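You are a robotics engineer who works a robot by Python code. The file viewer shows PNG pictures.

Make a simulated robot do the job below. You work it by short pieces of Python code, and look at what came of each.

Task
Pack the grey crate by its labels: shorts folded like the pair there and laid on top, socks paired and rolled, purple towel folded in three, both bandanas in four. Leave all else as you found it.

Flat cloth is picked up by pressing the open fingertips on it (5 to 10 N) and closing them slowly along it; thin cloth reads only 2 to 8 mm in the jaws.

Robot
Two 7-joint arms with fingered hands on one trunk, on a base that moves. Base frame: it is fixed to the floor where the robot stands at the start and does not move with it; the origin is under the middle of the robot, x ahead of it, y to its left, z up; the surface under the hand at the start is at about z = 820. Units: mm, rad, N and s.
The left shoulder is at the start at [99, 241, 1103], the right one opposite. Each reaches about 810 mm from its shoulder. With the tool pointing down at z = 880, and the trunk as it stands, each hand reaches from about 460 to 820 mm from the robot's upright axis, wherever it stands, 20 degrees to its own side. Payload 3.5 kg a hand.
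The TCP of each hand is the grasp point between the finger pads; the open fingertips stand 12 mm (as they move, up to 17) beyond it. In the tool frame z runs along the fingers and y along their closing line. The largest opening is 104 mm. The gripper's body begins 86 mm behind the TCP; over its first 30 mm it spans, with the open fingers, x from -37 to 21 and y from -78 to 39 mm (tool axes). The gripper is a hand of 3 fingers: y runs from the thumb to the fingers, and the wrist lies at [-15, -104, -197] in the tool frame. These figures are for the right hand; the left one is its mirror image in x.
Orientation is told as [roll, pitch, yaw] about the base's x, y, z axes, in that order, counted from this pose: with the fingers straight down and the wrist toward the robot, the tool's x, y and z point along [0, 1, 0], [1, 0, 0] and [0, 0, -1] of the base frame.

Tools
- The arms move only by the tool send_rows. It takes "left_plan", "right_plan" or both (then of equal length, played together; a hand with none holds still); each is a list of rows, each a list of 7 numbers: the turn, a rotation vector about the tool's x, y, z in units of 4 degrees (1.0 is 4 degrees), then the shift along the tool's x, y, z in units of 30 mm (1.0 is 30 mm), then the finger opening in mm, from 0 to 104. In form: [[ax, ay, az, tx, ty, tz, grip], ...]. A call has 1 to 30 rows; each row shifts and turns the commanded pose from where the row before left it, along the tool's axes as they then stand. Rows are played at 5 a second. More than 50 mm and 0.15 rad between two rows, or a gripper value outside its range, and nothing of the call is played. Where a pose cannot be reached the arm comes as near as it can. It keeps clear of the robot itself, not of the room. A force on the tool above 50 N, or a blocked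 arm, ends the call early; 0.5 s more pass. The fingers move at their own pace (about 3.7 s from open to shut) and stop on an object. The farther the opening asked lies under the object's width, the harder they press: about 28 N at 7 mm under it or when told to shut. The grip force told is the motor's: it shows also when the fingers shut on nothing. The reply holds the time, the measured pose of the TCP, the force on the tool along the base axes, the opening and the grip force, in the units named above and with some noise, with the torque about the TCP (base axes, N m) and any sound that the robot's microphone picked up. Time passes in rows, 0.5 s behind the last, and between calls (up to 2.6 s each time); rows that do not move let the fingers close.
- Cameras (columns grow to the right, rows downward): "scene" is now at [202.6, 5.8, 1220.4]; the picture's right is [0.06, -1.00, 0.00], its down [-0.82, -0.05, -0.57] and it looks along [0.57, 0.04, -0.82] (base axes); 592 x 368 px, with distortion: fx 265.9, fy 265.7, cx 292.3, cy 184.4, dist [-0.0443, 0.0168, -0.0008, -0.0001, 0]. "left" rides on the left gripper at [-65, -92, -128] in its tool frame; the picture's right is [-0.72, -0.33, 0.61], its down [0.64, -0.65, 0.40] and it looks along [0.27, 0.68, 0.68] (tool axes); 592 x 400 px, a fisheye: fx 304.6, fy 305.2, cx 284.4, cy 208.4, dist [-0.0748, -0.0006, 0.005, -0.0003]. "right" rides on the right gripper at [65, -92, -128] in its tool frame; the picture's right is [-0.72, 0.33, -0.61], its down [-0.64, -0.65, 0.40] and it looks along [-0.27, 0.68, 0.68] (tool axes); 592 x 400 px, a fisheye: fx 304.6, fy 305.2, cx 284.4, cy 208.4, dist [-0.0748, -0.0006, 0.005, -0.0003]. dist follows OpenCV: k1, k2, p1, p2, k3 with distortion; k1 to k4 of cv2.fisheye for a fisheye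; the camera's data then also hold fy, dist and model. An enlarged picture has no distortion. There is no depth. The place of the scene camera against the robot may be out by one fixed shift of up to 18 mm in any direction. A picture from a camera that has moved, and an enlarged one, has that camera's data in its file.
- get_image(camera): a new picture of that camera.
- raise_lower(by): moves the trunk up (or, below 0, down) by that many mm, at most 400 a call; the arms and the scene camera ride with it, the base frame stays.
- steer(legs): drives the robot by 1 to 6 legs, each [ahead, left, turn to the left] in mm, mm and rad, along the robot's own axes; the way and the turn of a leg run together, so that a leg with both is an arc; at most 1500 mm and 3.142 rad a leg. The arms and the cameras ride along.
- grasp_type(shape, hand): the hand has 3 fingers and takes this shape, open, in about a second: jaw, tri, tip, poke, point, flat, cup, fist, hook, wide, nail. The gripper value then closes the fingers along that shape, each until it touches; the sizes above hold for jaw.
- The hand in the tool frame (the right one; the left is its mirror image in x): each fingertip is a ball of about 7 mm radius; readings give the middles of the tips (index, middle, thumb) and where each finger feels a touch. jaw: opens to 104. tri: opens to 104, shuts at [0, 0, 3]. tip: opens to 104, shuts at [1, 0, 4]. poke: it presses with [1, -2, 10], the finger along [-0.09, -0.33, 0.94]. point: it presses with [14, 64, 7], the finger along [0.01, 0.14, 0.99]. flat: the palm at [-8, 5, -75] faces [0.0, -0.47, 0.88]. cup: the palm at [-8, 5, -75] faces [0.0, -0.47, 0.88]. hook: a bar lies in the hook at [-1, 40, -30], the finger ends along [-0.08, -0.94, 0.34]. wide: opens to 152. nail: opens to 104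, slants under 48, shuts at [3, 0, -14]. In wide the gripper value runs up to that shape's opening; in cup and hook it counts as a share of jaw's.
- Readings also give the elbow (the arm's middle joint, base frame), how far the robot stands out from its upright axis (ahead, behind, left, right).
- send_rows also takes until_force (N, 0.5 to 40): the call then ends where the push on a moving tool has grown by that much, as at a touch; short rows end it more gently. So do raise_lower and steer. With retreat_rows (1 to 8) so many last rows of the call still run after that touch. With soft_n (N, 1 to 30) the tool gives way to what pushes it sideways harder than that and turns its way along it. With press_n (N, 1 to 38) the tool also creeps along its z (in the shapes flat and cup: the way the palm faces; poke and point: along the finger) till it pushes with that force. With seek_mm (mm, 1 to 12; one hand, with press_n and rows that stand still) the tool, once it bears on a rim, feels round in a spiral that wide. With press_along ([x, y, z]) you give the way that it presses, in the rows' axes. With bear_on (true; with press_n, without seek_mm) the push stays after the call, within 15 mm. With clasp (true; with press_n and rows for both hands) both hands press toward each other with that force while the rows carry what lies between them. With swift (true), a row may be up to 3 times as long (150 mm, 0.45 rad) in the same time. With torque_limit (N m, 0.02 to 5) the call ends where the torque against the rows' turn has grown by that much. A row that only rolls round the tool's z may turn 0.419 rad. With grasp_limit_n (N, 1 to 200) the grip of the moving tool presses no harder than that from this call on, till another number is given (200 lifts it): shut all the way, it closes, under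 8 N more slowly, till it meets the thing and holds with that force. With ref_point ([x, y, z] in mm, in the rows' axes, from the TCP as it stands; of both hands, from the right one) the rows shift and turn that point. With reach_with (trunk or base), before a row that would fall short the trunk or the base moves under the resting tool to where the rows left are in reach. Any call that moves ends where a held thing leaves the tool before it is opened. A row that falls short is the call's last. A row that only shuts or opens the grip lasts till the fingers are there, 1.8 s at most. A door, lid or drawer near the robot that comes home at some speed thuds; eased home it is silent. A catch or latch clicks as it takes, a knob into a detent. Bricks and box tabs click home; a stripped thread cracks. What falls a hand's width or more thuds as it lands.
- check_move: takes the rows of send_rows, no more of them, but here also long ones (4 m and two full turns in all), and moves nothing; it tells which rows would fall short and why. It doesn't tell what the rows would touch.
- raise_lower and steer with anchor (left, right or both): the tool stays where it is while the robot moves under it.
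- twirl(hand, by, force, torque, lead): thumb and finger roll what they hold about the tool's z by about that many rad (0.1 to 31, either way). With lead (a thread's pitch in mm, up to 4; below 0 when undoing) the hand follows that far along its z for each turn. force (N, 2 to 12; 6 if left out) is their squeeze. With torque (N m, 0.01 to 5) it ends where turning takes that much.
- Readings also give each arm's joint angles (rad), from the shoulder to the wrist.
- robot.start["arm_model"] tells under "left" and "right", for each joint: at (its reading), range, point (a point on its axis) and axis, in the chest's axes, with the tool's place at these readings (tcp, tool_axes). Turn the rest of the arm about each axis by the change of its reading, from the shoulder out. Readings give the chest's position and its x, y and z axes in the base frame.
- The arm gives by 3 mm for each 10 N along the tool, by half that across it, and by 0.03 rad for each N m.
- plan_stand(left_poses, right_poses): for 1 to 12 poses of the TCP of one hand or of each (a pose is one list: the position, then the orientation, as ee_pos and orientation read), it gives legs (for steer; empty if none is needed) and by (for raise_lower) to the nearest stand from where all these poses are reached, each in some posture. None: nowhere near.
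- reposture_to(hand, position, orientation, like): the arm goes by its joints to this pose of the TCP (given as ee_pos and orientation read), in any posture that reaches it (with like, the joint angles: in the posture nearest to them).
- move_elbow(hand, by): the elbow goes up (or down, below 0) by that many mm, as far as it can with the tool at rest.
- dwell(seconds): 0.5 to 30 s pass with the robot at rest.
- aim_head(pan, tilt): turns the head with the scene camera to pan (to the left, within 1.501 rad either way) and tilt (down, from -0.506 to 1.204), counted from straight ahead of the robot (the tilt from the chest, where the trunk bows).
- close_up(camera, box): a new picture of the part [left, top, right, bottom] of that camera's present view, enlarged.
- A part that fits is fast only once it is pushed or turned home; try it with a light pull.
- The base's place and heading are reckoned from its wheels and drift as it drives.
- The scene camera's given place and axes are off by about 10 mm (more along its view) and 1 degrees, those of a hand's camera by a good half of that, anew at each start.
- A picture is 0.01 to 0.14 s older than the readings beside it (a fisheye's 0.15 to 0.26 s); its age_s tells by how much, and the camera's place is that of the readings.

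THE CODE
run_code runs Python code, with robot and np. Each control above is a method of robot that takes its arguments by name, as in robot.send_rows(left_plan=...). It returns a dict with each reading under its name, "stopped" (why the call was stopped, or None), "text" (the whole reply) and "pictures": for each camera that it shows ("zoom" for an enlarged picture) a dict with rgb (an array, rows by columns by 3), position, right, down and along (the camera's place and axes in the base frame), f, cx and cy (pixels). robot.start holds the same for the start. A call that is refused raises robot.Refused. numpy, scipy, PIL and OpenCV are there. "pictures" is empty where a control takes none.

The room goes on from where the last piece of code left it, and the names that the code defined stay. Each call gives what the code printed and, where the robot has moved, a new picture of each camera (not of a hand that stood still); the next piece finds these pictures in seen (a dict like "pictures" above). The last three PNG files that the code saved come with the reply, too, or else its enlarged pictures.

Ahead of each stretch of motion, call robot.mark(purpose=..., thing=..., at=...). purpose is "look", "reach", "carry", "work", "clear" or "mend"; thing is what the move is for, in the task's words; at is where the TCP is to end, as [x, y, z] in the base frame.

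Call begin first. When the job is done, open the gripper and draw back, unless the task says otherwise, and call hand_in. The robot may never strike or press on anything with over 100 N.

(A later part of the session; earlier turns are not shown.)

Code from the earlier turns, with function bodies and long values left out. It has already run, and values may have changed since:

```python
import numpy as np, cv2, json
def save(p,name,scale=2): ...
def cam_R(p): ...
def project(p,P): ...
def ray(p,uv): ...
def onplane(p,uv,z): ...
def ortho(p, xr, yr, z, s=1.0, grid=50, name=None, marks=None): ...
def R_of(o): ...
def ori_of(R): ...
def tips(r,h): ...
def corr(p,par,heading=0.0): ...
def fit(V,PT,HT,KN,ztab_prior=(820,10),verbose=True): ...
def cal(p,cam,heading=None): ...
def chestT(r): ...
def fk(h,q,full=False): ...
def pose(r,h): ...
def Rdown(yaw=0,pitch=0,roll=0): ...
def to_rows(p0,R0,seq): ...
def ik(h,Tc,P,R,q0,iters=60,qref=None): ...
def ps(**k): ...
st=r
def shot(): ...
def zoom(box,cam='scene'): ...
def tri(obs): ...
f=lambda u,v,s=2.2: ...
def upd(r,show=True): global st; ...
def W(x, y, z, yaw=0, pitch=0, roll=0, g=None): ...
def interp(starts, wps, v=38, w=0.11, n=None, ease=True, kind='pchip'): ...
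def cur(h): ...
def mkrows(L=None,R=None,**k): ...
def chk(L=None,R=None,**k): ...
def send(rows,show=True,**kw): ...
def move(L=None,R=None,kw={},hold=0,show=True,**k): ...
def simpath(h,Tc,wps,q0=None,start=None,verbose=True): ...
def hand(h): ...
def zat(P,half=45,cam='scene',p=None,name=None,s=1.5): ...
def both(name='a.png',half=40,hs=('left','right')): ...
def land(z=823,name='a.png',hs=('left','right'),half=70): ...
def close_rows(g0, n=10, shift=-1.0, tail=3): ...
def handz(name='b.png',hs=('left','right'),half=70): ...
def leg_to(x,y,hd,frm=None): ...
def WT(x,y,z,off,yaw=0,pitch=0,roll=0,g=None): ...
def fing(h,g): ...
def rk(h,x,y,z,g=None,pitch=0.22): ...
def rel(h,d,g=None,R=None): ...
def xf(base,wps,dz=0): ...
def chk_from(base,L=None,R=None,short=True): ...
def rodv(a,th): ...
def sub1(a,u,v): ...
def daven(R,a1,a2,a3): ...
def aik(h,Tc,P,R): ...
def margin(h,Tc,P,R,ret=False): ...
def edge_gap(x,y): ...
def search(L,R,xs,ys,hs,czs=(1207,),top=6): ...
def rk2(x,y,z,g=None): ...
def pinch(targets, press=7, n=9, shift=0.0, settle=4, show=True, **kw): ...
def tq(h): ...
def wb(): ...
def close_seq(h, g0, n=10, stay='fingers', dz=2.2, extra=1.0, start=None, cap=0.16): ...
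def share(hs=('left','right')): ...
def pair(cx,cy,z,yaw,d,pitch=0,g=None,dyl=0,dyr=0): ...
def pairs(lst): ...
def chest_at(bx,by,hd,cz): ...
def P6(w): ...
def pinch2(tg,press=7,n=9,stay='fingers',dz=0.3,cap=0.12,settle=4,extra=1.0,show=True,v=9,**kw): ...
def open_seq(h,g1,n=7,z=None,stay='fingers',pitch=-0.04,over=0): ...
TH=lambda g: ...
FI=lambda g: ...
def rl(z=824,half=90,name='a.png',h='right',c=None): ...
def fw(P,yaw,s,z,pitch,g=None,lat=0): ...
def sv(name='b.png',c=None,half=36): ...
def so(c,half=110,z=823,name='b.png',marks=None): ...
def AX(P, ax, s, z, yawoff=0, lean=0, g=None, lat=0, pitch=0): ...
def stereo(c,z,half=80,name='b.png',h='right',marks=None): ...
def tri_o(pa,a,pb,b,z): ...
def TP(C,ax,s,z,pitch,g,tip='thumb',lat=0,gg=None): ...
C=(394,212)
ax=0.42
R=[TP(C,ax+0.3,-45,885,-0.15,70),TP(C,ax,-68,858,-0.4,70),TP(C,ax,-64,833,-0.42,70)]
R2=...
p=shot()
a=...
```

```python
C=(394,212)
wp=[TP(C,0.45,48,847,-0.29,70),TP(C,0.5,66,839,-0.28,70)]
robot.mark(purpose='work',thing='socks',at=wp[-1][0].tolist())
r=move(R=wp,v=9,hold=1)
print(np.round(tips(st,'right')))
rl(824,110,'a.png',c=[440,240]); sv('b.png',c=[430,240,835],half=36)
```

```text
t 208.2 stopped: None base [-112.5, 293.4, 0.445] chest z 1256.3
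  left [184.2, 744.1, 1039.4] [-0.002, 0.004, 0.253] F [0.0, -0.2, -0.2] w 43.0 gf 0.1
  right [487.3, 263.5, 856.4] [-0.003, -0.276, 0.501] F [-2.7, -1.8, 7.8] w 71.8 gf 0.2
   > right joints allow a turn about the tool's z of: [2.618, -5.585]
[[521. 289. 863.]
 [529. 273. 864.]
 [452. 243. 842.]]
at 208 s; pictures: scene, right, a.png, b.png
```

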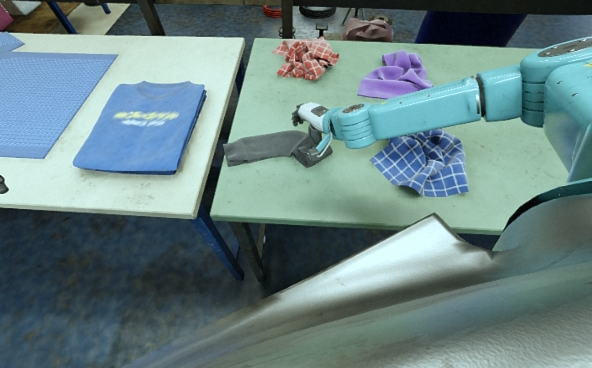

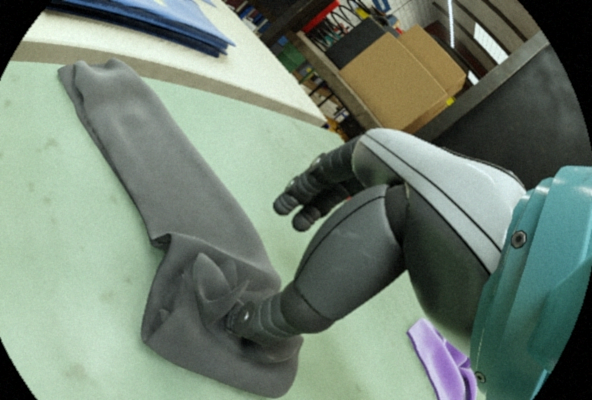

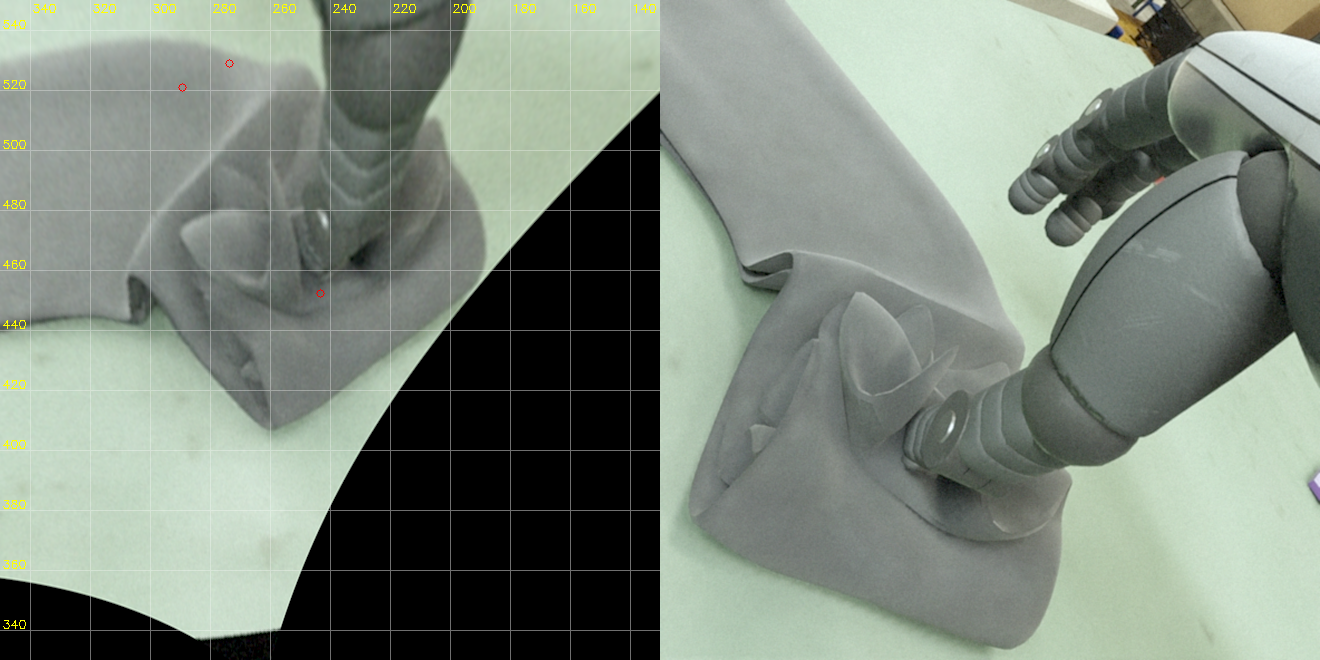

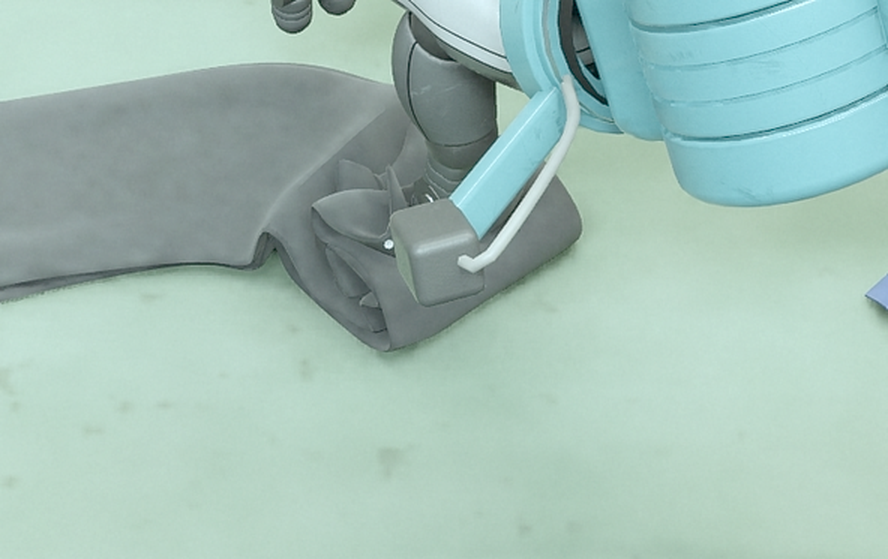

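```python
C=(448,236); ax=0.59
wp=[TP(C,0.52,6,864,-0.32,70),TP(C,0.56,-22,868,-0.36,68),TP(C,ax,-41,852,-0.4,66),TP(C,ax,-41,834,-0.4,66)]
robot.mark(purpose='reach',thing='socks',at=wp[-1][0].tolist())
r=move(R=wp,v=16,hold=1)
print(np.round(tips(st,'right')))
rl(835,90,'a.png',c=[450,240]); sv('b.png',c=[440,240,835],half=36)
```

```text
t 210.3 stopped: None base [-112.5, 293.4, 0.445] chest z 1256.6
  left [184.6, 744.1, 1039.5] [-0.002, 0.004, 0.253] F [-0.3, -0.5, -0.1] w 43.0 gf 0.0
  right [444.3, 232.7, 848.5] [0.002, -0.401, 0.587] F [-3.2, -1.0, 2.0] w 67.9 gf 0.0
   > right_touch: [-, -, [3.6, -46.1, 12.8]]
   > right joints allow a turn about the tool's z of: [2.443, -5.236]
[[472. 258. 860.]
 [483. 245. 861.]
 [414. 213. 830.]]
at 210 s; pictures: scene, right, a.png, b.png
```

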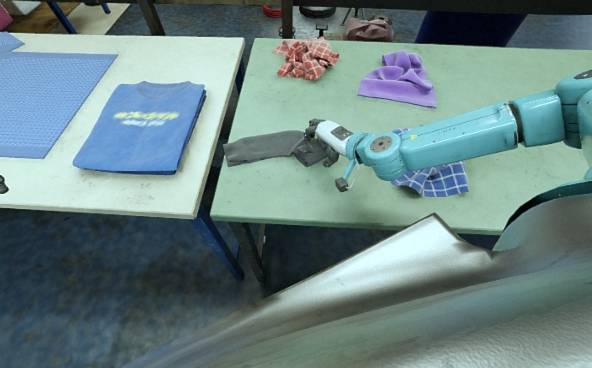

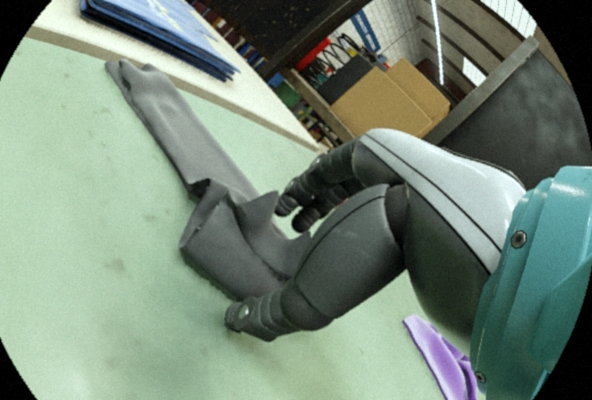

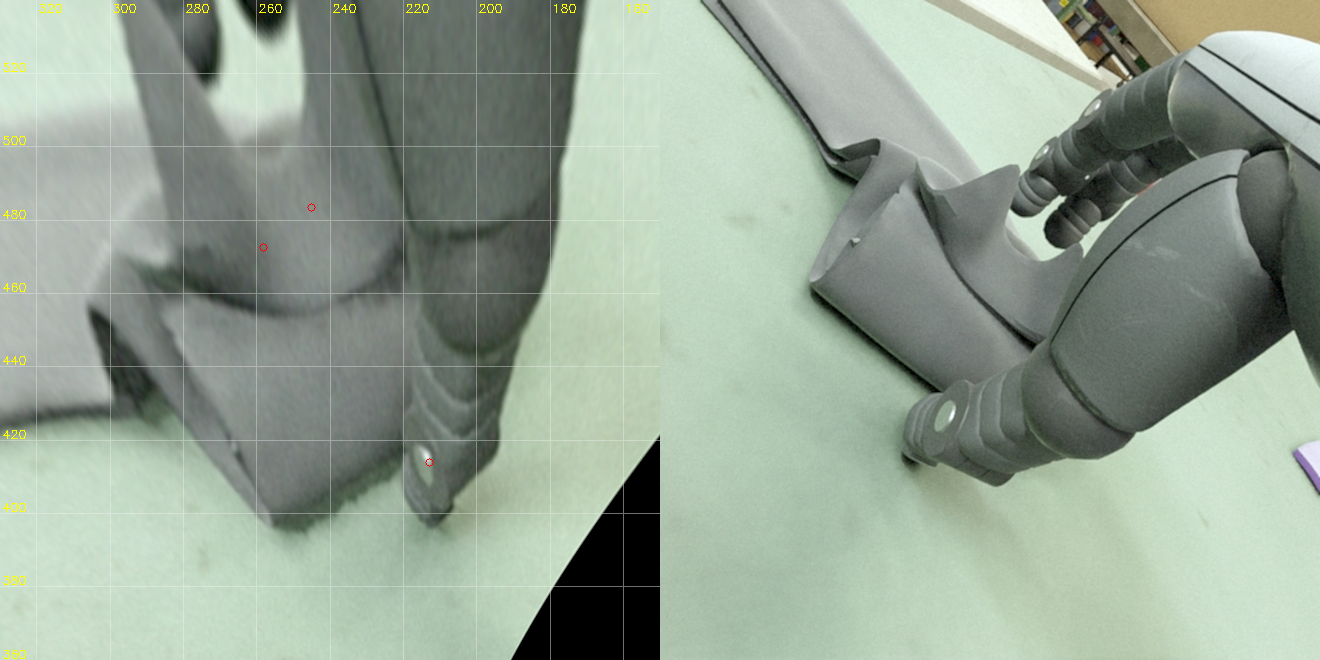

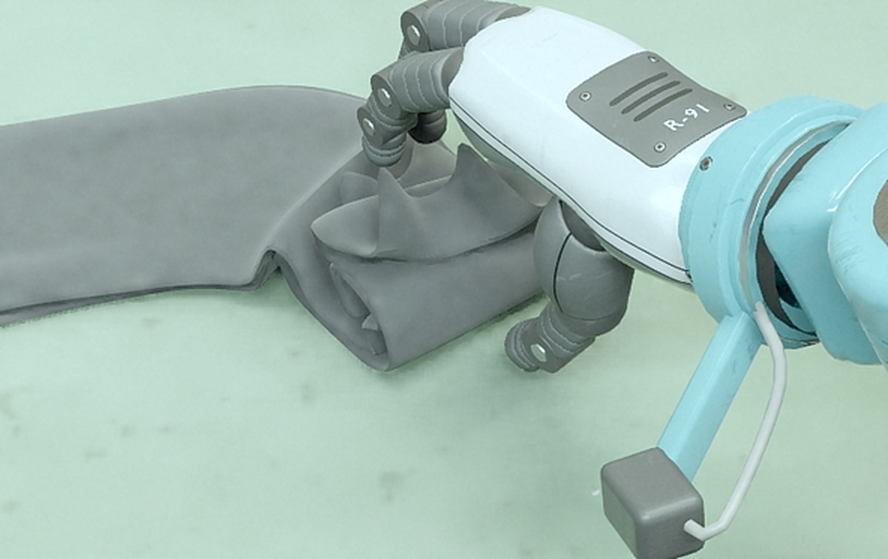

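```python
def rows_of(h,seq,start=None):
    P0,R0=start if start is not None else pose(st,h); return to_rows(P0,R0,seq)
seq=[]
for a in np.linspace(0,1,10)[1:]:
    g=66+(20-66)*a; pit=np.interp(a,[0,0.35,1],[-0.4,-0.24,-0.38]); s=np.interp(a,[0,0.35,1],[-41,-34,-27])
    seq.append(TP(C,ax,s,833.5,pit,g))
print(np.round(seq[-1][0]), np.round(seq[-1][0]+seq[-1][1]@FI(20)))
robot.mark(purpose='reach',thing='socks',at=seq[-1][0].tolist())
r=send({'right_plan':rows_of('right',seq)+[[0,0,0,0,0,0,20]]*2})
print(np.round(tips(st,'right')))
rl(835,90,'a.png',c=[450,240]); sv('b.png',c=[440,240,835],half=36)
```

```text
[439. 230. 842.] [453. 239. 845.]
t 212.9 stopped: None base [-112.5, 293.4, 0.445] chest z 1256.6
  left [184.8, 744.1, 1039.3] [-0.002, 0.004, 0.253] F [-0.2, -0.4, -0.2] w 43.0 gf 0.1
  right [438.9, 229.9, 842.1] [-0.002, -0.38, 0.595] F [-1.4, -1.1, 0.0] w 18.9 gf 4.2
   > right joints allow a turn about the tool's z of: [2.443, -5.236]
[[444. 241. 844.]
 [456. 228. 845.]
 [431. 226. 838.]]
at 213 s; pictures: scene, right, a.png, b.png
```

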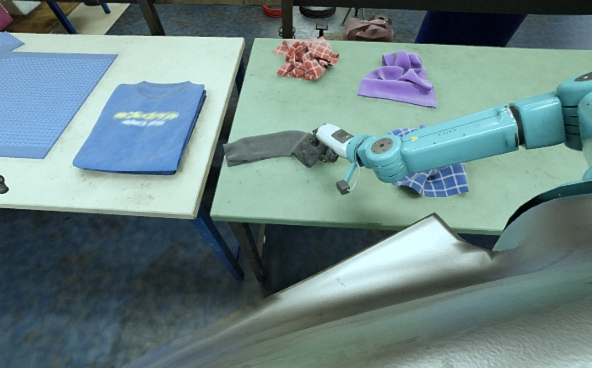

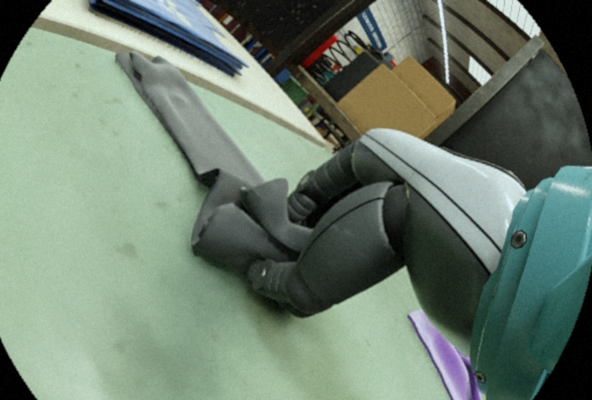

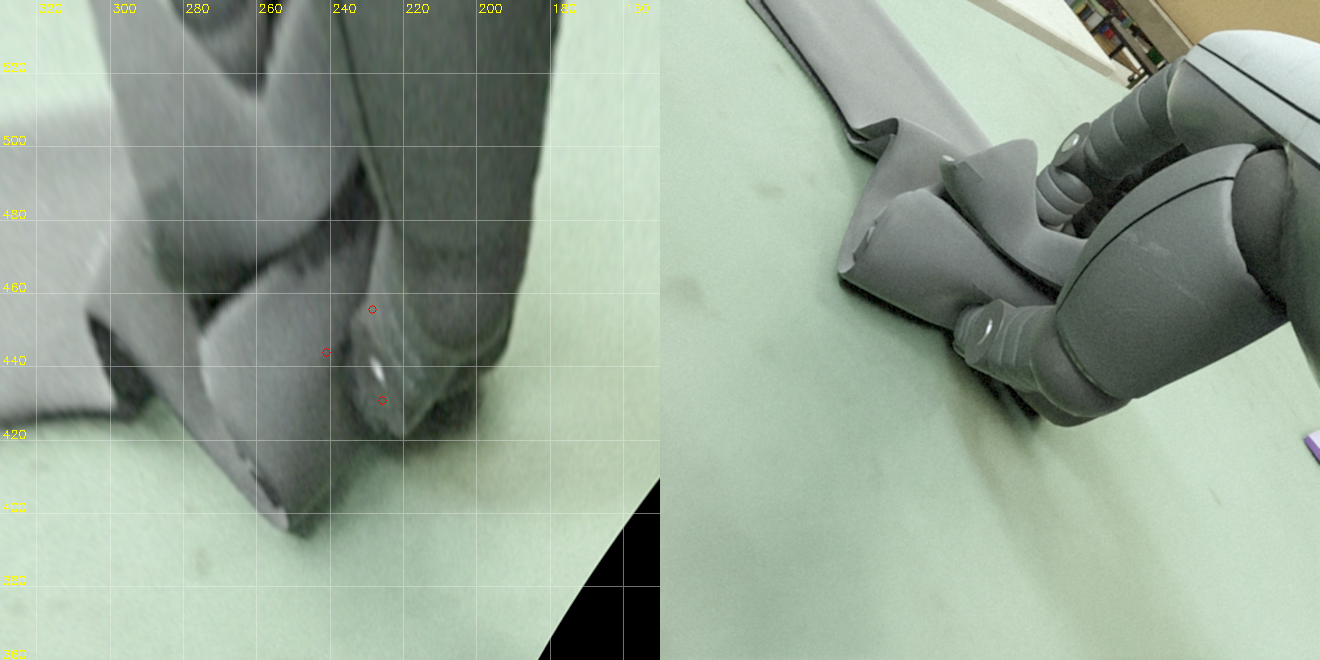

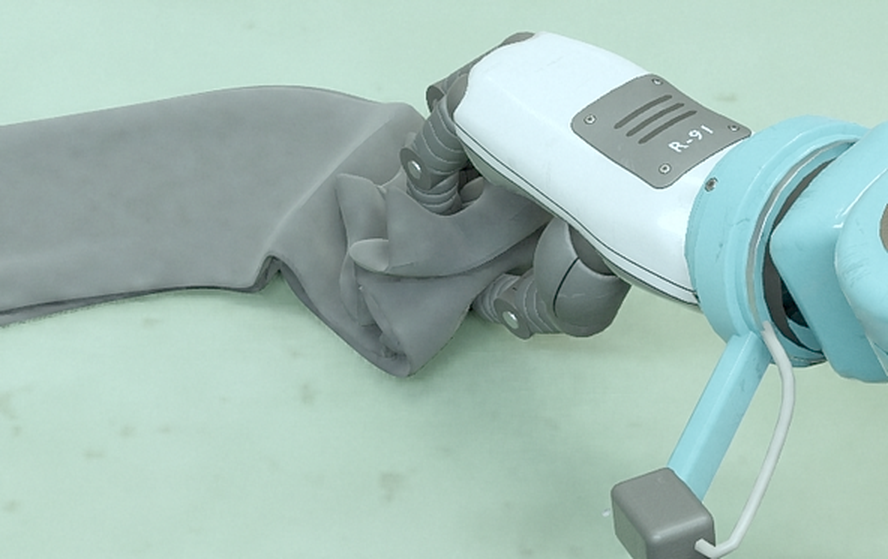

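```python
wp=[W(441,226,856,0.68,0.0,g=17),W(446,222,864,0.85,0.55,g=17),W(452,222,862,1.05,1.15,g=17)]
t=chk(R=wp)
robot.mark(purpose='work',thing='socks',at=wp[-1][0].tolist())
r=move(R=wp,w=0.13,hold=1)
print(np.round(tips(st,'right')))
rl(835,90,'a.png',c=[450,240]); sv('b.png',c=[440,240,835],half=36)
```

```text
16 rows: every row is in reach
t 216.7 stopped: None base [-112.5, 293.3, 0.445] chest z 1256.1
  left [185.0, 743.9, 1039.4] [-0.002, 0.004, 0.253] F [0.1, -0.3, -0.4] w 43.0 gf 0.1
  right [450.4, 221.2, 862.0] [-0.009, 1.134, 1.038] F [2.7, -0.9, 1.2] w 16.1 gf 0.0
   > right joints allow a turn about the tool's z of: [1.222, 0.0]
[[447. 226. 846.]
 [461. 218. 845.]
 [446. 213. 876.]]
at 217 s; pictures: scene, right, a.png, b.png
```

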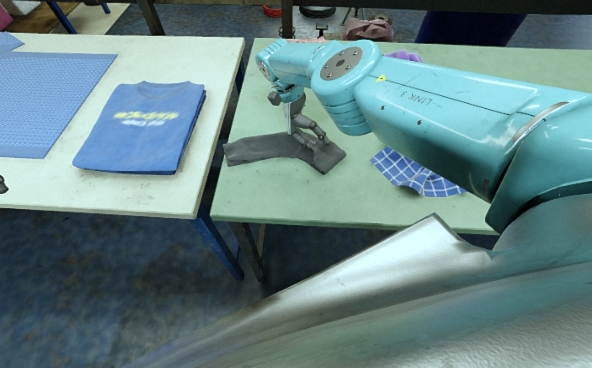

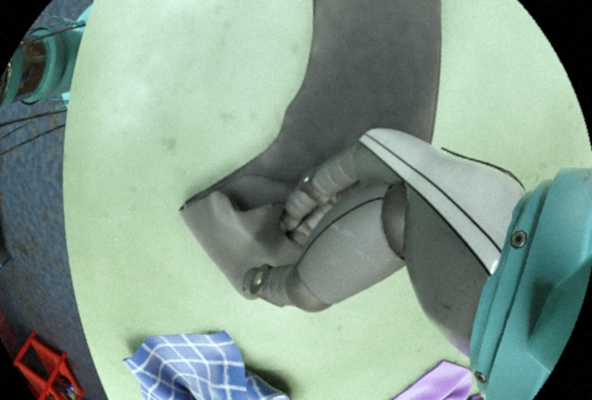

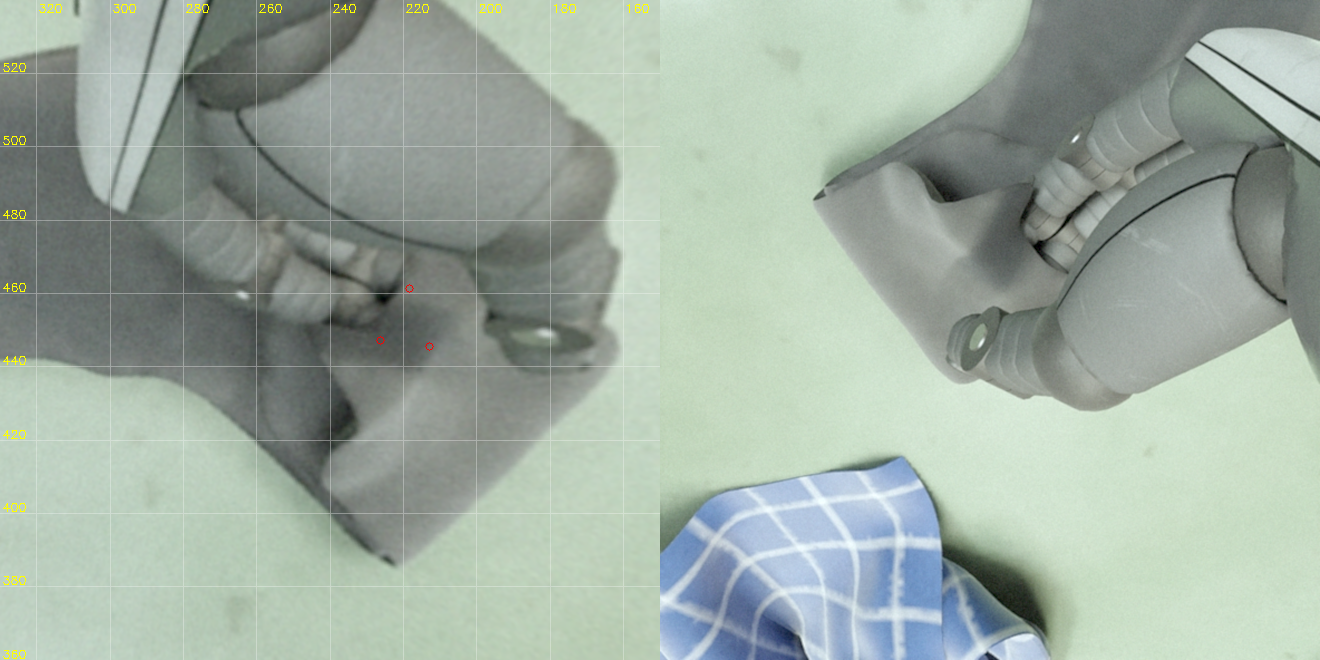

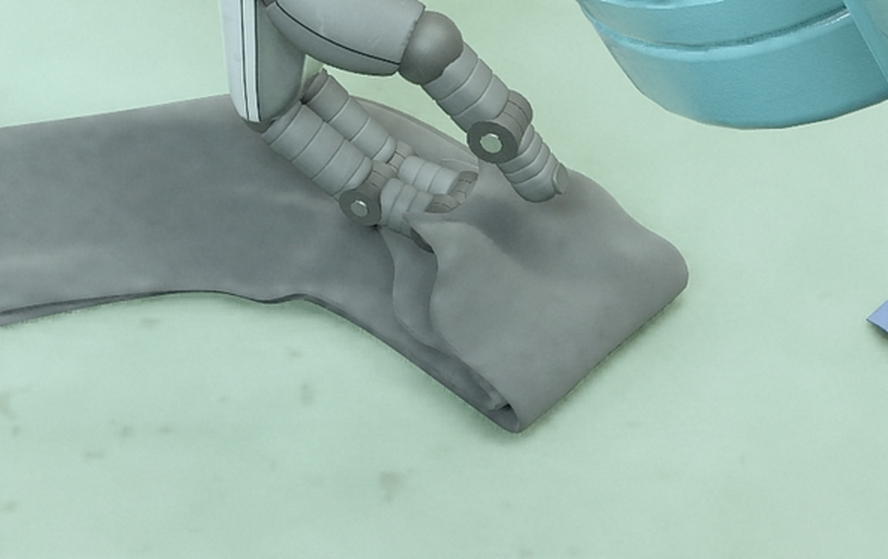

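```python
F0=(413,194); ax=0.8
wp=[W(462,241,870,1.04,1.1,g=22),W(462,241,892,0.98,0.75,g=36),TP(F0,ax,-4,880,0.15,54),TP(F0,ax,-13,852,-0.16,56)]
t=chk(R=wp)
robot.mark(purpose='mend',thing='socks',at=wp[-1][0].tolist())
r=move(R=wp,w=0.13,v=24,hold=1)
print(np.round(tips(st,'right')))
zz,hp=stereo([440,220],832,80,'b.png',marks=tips(st,'right')); sv('a.png',c=[440,230,835],half=36)
```

```text
14 rows: right hand would fall short: row 1 (row 1: the arm is stretched; short by 19.0 mm and 0.017 rad; another posture of the arm reaches the last pose; with reach_with the robot looks for a place from which the rows are in reach)
t 217.2 stopped: None base [-112.5, 293.4, 0.445] chest z 1256.1
  left [184.8, 744.1, 1039.3] [-0.002, 0.004, 0.253] F [0.3, -0.2, -0.4] w 43.0 gf 0.1
  right [451.3, 222.3, 863.1] [-0.016, 1.133, 1.033] F [2.9, -1.3, 0.6] w 17.5 gf 0.0
   > right hand out of reach, approached as far as the arm can: row 1 (row 1: the arm is stretched; short by 14.0 mm and 0.017 rad)
   > right joints allow a turn about the tool's z of: [1.222, 0.0]
[[448. 227. 847.]
 [462. 220. 846.]
 [446. 213. 878.]]
at 217 s; pictures: scene, b.png, a.png
```

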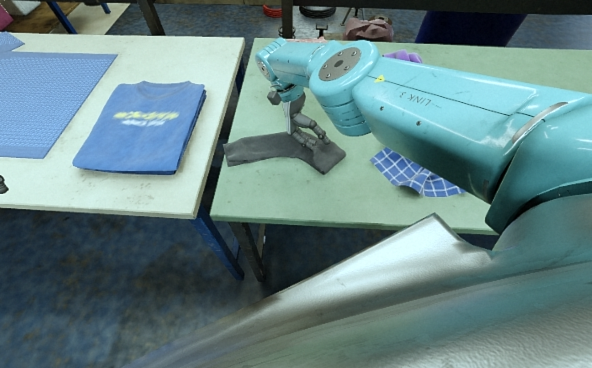

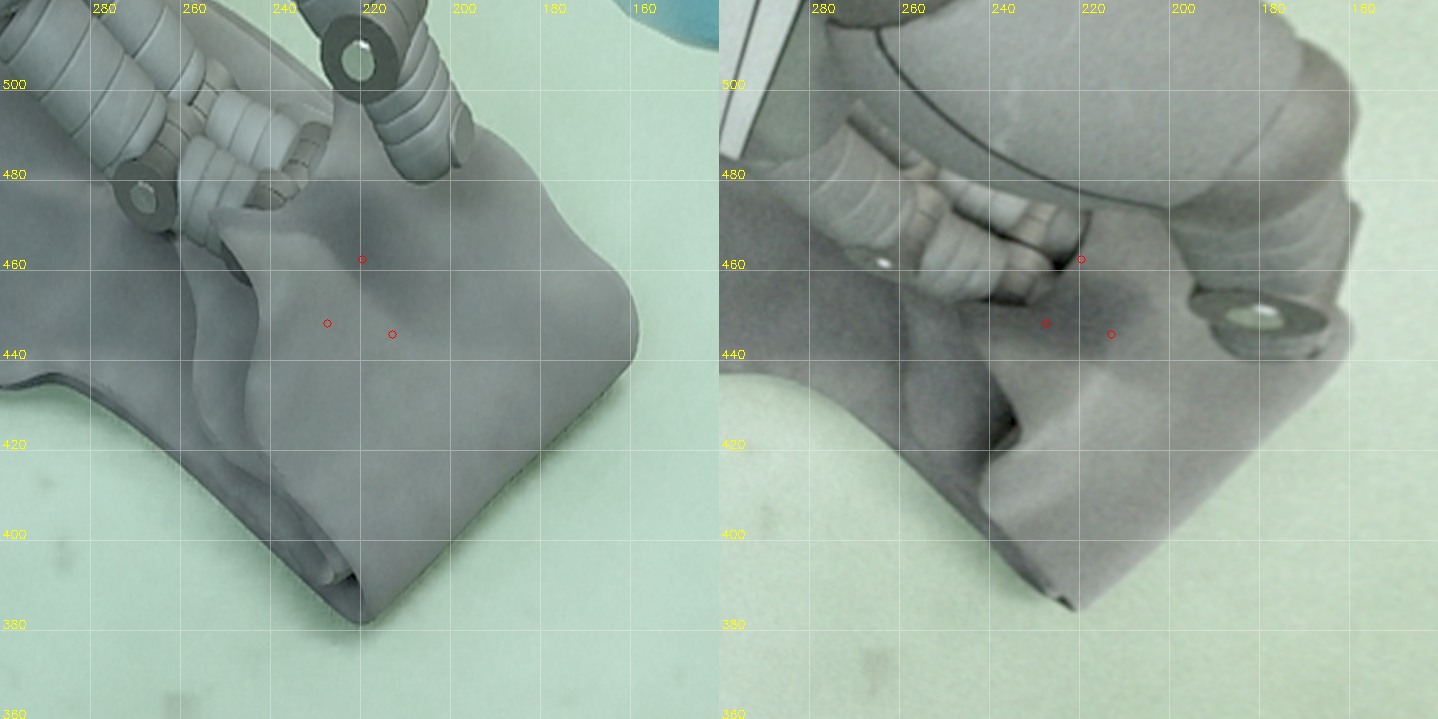

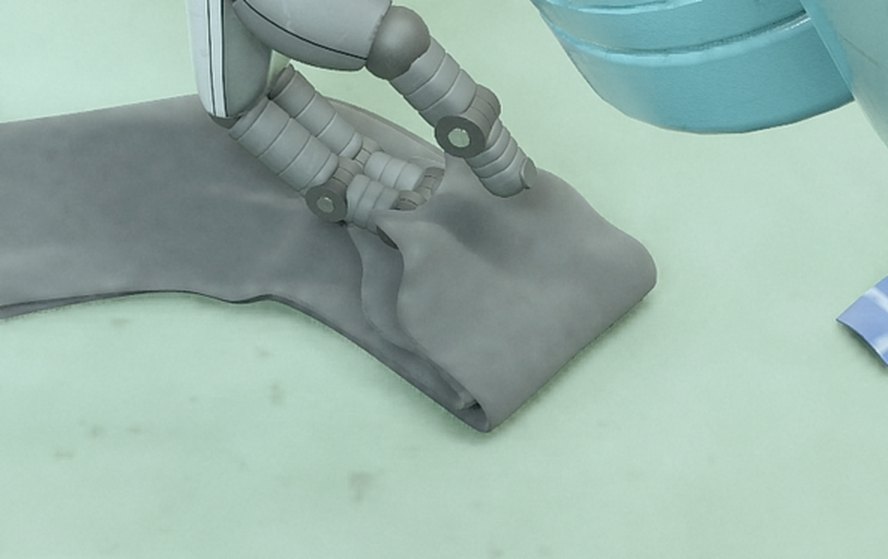

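```python
def go(L=None,R=None,kw={},hold=0,show=True,**k):
    t=chk(L,R,**k)
    if 'every' not in t: raise RuntimeError('not in reach')
    return move(L,R,kw,hold,show,**k)
Rp=[W(420,205,835,0.8,-0.3),W(465,245,870,1.04,1.15),W(440,230,835,0.95,-0.3),W(475,300,880,1.35,1.2),W(465,280,835,1.4,-0.3),W(475,345,880,1.6,1.2),W(475,320,835,1.6,-0.3),W(475,380,885,1.6,1.2)]
print(search(None,Rp,np.arange(-120,161,40),np.arange(200,521,40),np.arange(0.0,1.01,0.2),czs=(1256,),top=12))
print(search(None,Rp,np.arange(-120,161,40),np.arange(200,521,40),np.arange(0.0,1.01,0.2),czs=(1320,),top=6))
```

```text
[(0.47, -80, 520, 0.4, 1256), (0.47, -80, 480, 0.4, 1256), (0.46, -40, 520, 0.4, 1256), (0.46, -40, 520, 0.2, 1256), (0.46, -80, 400, 0.6, 1256), (0.46, -120, 440, 0.6, 1256), (0.45, 0, 520, 0.2, 1256), (0.44, 40, 480, 0.2, 1256), (0.44, -40, 480, 0.4, 1256), (0.44, -40, 440, 0.4, 1256), (0.43, 0, 480, 0.4, 1256), (0.43, 0, 480, 0.2, 1256)]
[(0.52, 0, 520, 0.4, 1320), (0.51, 0, 320, 0.8, 1320), (0.5, 40, 360, 0.8, 1320), (0.49, 80, 360, 0.8, 1320), (0.49, 40, 520, 0.2, 1320), (0.49, 40, 400, 0.6, 1320)]
at 217 s; pictures: none, as the robot has not moved
```

```python
for b in [(-60,390,0.55),(-40,370,0.55),(-20,380,0.5),(-40,400,0.45),(-20,420,0.445),(0,400,0.445)]:
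    Tc=chest_at(*b,1256); print(b,[round(float(margin('right',Tc,P,R)),2) for P,R,g in Rp])
```

```text
(-60, 390, 0.55) [0.5, 0.52, 0.59, 0.47, 0.88, 0.47, 0.97, 0.45]
(-40, 370, 0.55) [0.42, 0.49, 0.51, 0.47, 0.78, 0.46, 0.93, 0.44]
(-20, 380, 0.5) [0.4, 0.5, 0.48, 0.44, 0.74, 0.43, 0.88, 0.45]
(-40, 400, 0.45) [0.49, 0.5, 0.58, 0.47, 0.87, 0.46, 0.99, 0.44]
(-20, 420, 0.445) [0.47, 0.5, 0.55, 0.44, 0.81, 0.44, 0.94, 0.44]
(0, 400, 0.445) [0.4, 0.52, 0.47, 0.45, 0.72, 0.44, 0.85, 0.43]
at 217 s; pictures: none, as the robot has not moved
```

```python
robot.mark(purpose='mend',thing='socks',at=st['right_ee_pos'])
r=upd(robot.steer(legs=[leg_to(-40,395,0.445)],anchor='right'))
wp=[W(462,241,870,1.04,1.1,g=22),W(462,241,892,0.98,0.75,g=36),TP(F0,ax,-4,880,0.15,54),TP(F0,ax,-13,852,-0.16,56)]
robot.mark(purpose='reach',thing='socks',at=wp[-1][0].tolist())
r=go(R=wp,w=0.13,v=24,hold=1)
print(np.round(tips(st,'right')))
zz,hp=stereo([440,220],832,80,'b.png',marks=tips(st,'right')); sv('a.png',c=[440,230,835],half=36)
```

```text
t 220.6 stopped: None base [-39.8, 388.1, 0.446] chest z 1255.1
  left [258.4, 845.0, 1039.3] [-0.002, 0.004, 0.251] F [0.2, -0.6, -0.7] w 43.0 gf 0.2
  right [451.7, 222.2, 862.9] [-0.002, 1.128, 1.044] F [3.3, -1.1, 0.5] w 17.8 gf 0.0
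12 rows: every row is in reach
t 223.5 stopped: None base [-39.7, 388.2, 0.446] chest z 1255.8
  left [258.6, 845.1, 1039.3] [-0.002, 0.004, 0.253] F [0.0, 0.0, -0.8] w 43.0 gf 0.1
  right [428.4, 210.0, 860.2] [0.002, -0.161, 0.801] F [-0.9, -0.2, -0.4] w 54.2 gf 0.0
   > right joints allow a turn about the tool's z of: [2.094, -0.175]
[[448. 239. 860.]
 [460. 228. 862.]
 [405. 186. 852.]]
at 223 s; pictures: scene, right, left, b.png, a.png
```

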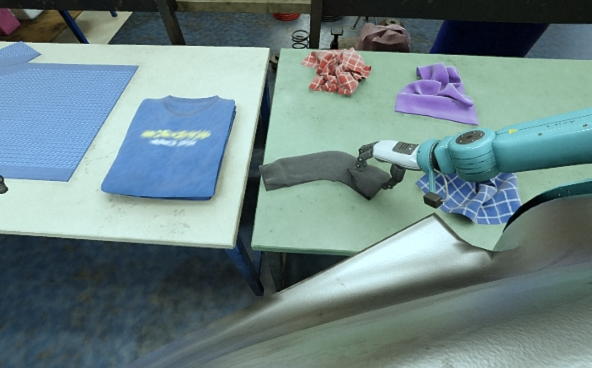

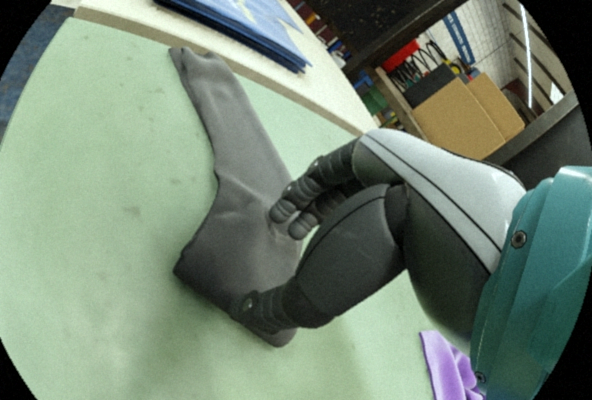

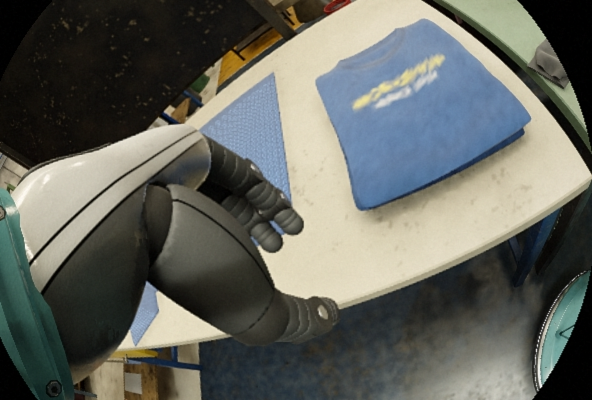

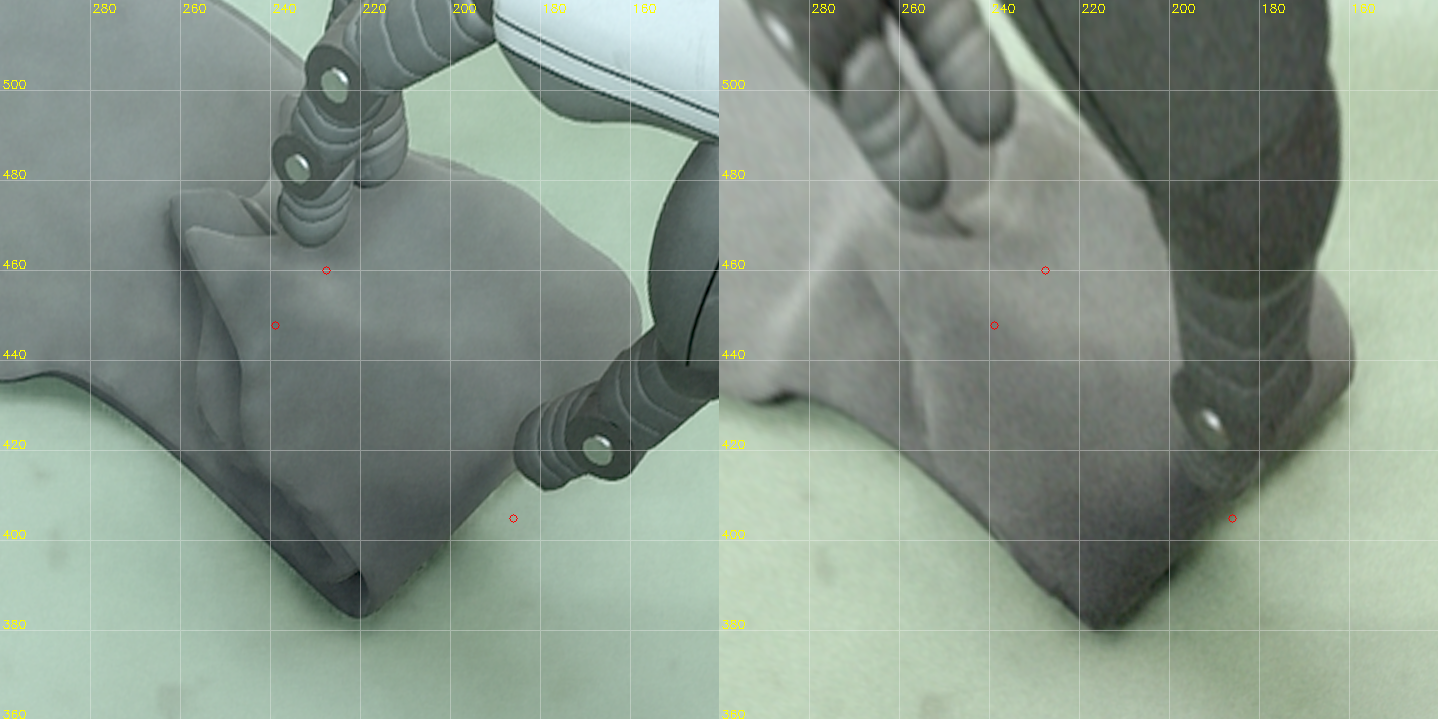

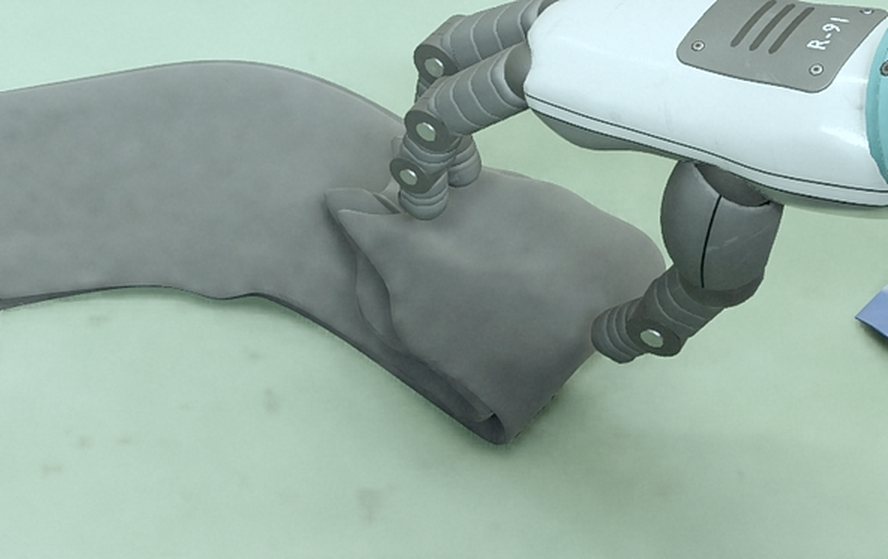

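```python
F0=(411,188); ax=0.79
tg=TP(F0,ax,-12,830.5,-0.15,42)
robot.mark(purpose='reach',thing='socks',at=tg[0].tolist())
r=go(R=[TP(F0,ax,-13,838,-0.15,42)],v=9,ease=False,show=False)
r=pinch2({'right':tg},press=6,n=9,stay='fingers',dz=6.0,cap=0.3,settle=3,grasp_limit_n=18)
print(np.round(tips(st,'right')))
rl(835,80,'b.png',c=[440,220]); sv('a.png',c=[440,220,835],half=30)
```

```text
3 rows: every row is in reach
t 227.7 stopped: None base [-39.7, 388.2, 0.446] chest z 1255.8
  left [258.3, 845.1, 1039.3] [-0.002, 0.004, 0.253] F [-0.2, -0.2, -0.6] w 43.0 gf 0.1
  right [435.0, 212.3, 834.6] [0.003, -0.295, 0.784] F [-1.8, -1.9, 5.3] w 10.8 gf 17.8
   > right joints allow a turn about the tool's z of: [2.618, -0.175]
[[438. 227. 834.]
 [450. 211. 834.]
 [430. 210. 833.]]
at 228 s; pictures: scene, right, b.png, a.png
```

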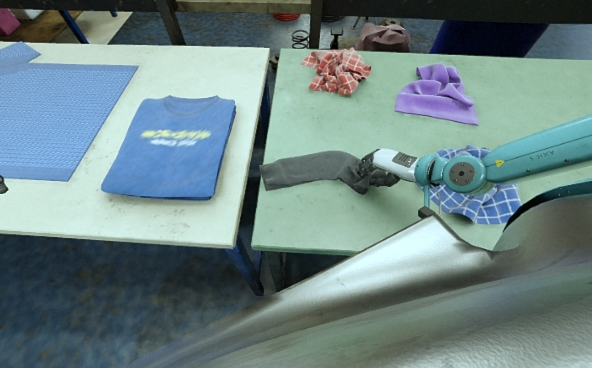

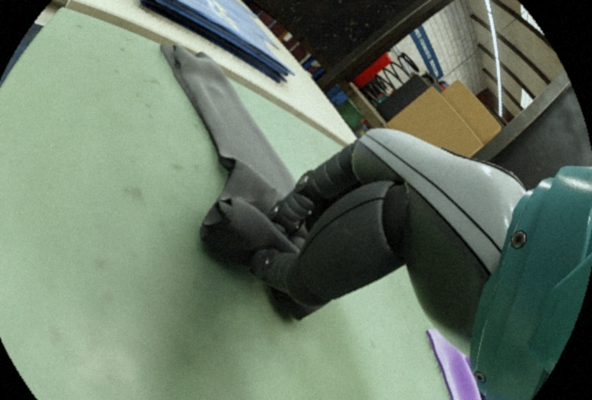

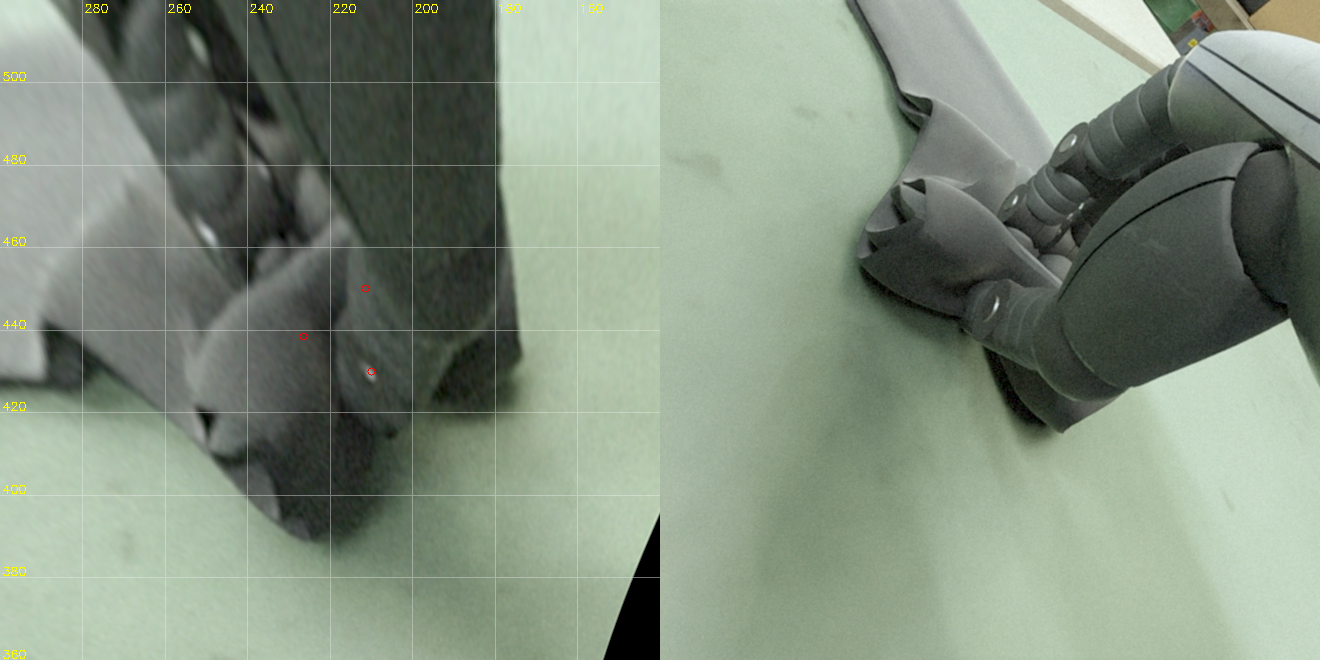

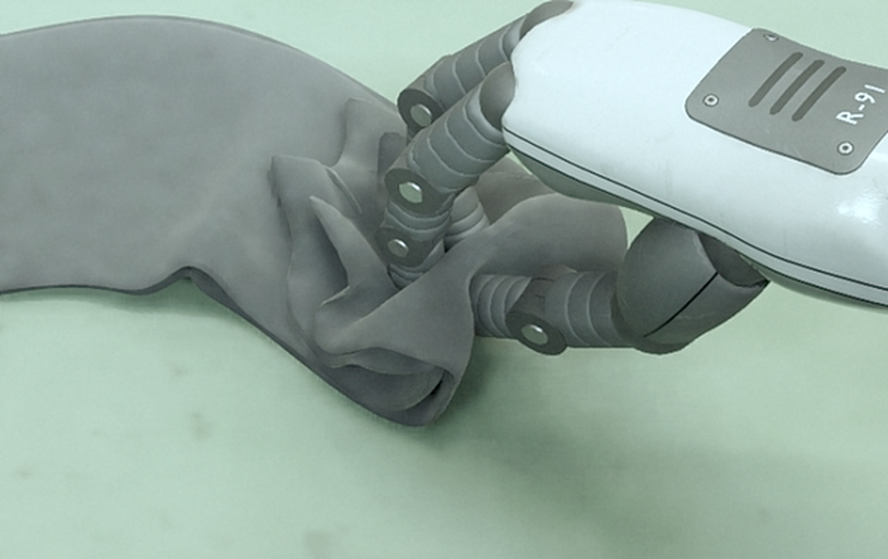

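```python
wp=[W(438,218,870,0.83,0.0,g=0),W(453,245,887,0.98,0.6),W(470,277,866,1.15,1.12)]
robot.mark(purpose='work',thing='socks',at=wp[-1][0].tolist())
r=go(R=wp,w=0.13,v=20,hold=1)
print(np.round(tips(st,'right')))
rl(835,90,'b.png',c=[460,260]); sv('a.png',c=[460,260,845],half=30)
```

```text
13 rows: every row is in reach
t 231.4 stopped: None base [-39.7, 388.2, 0.446] chest z 1255.0
  left [258.6, 845.1, 1039.3] [-0.002, 0.004, 0.251] F [0.2, 0.3, -0.3] w 43.0 gf 0.2
  right [469.7, 277.6, 864.2] [-0.005, 1.12, 1.15] F [2.1, -1.8, 1.1] w 6.6 gf 18.1
   > right joints allow a turn about the tool's z of: [1.92, -0.698]
[[465. 282. 853.]
 [480. 274. 856.]
 [467. 274. 870.]]
at 231 s; pictures: scene, right, b.png, a.png
```

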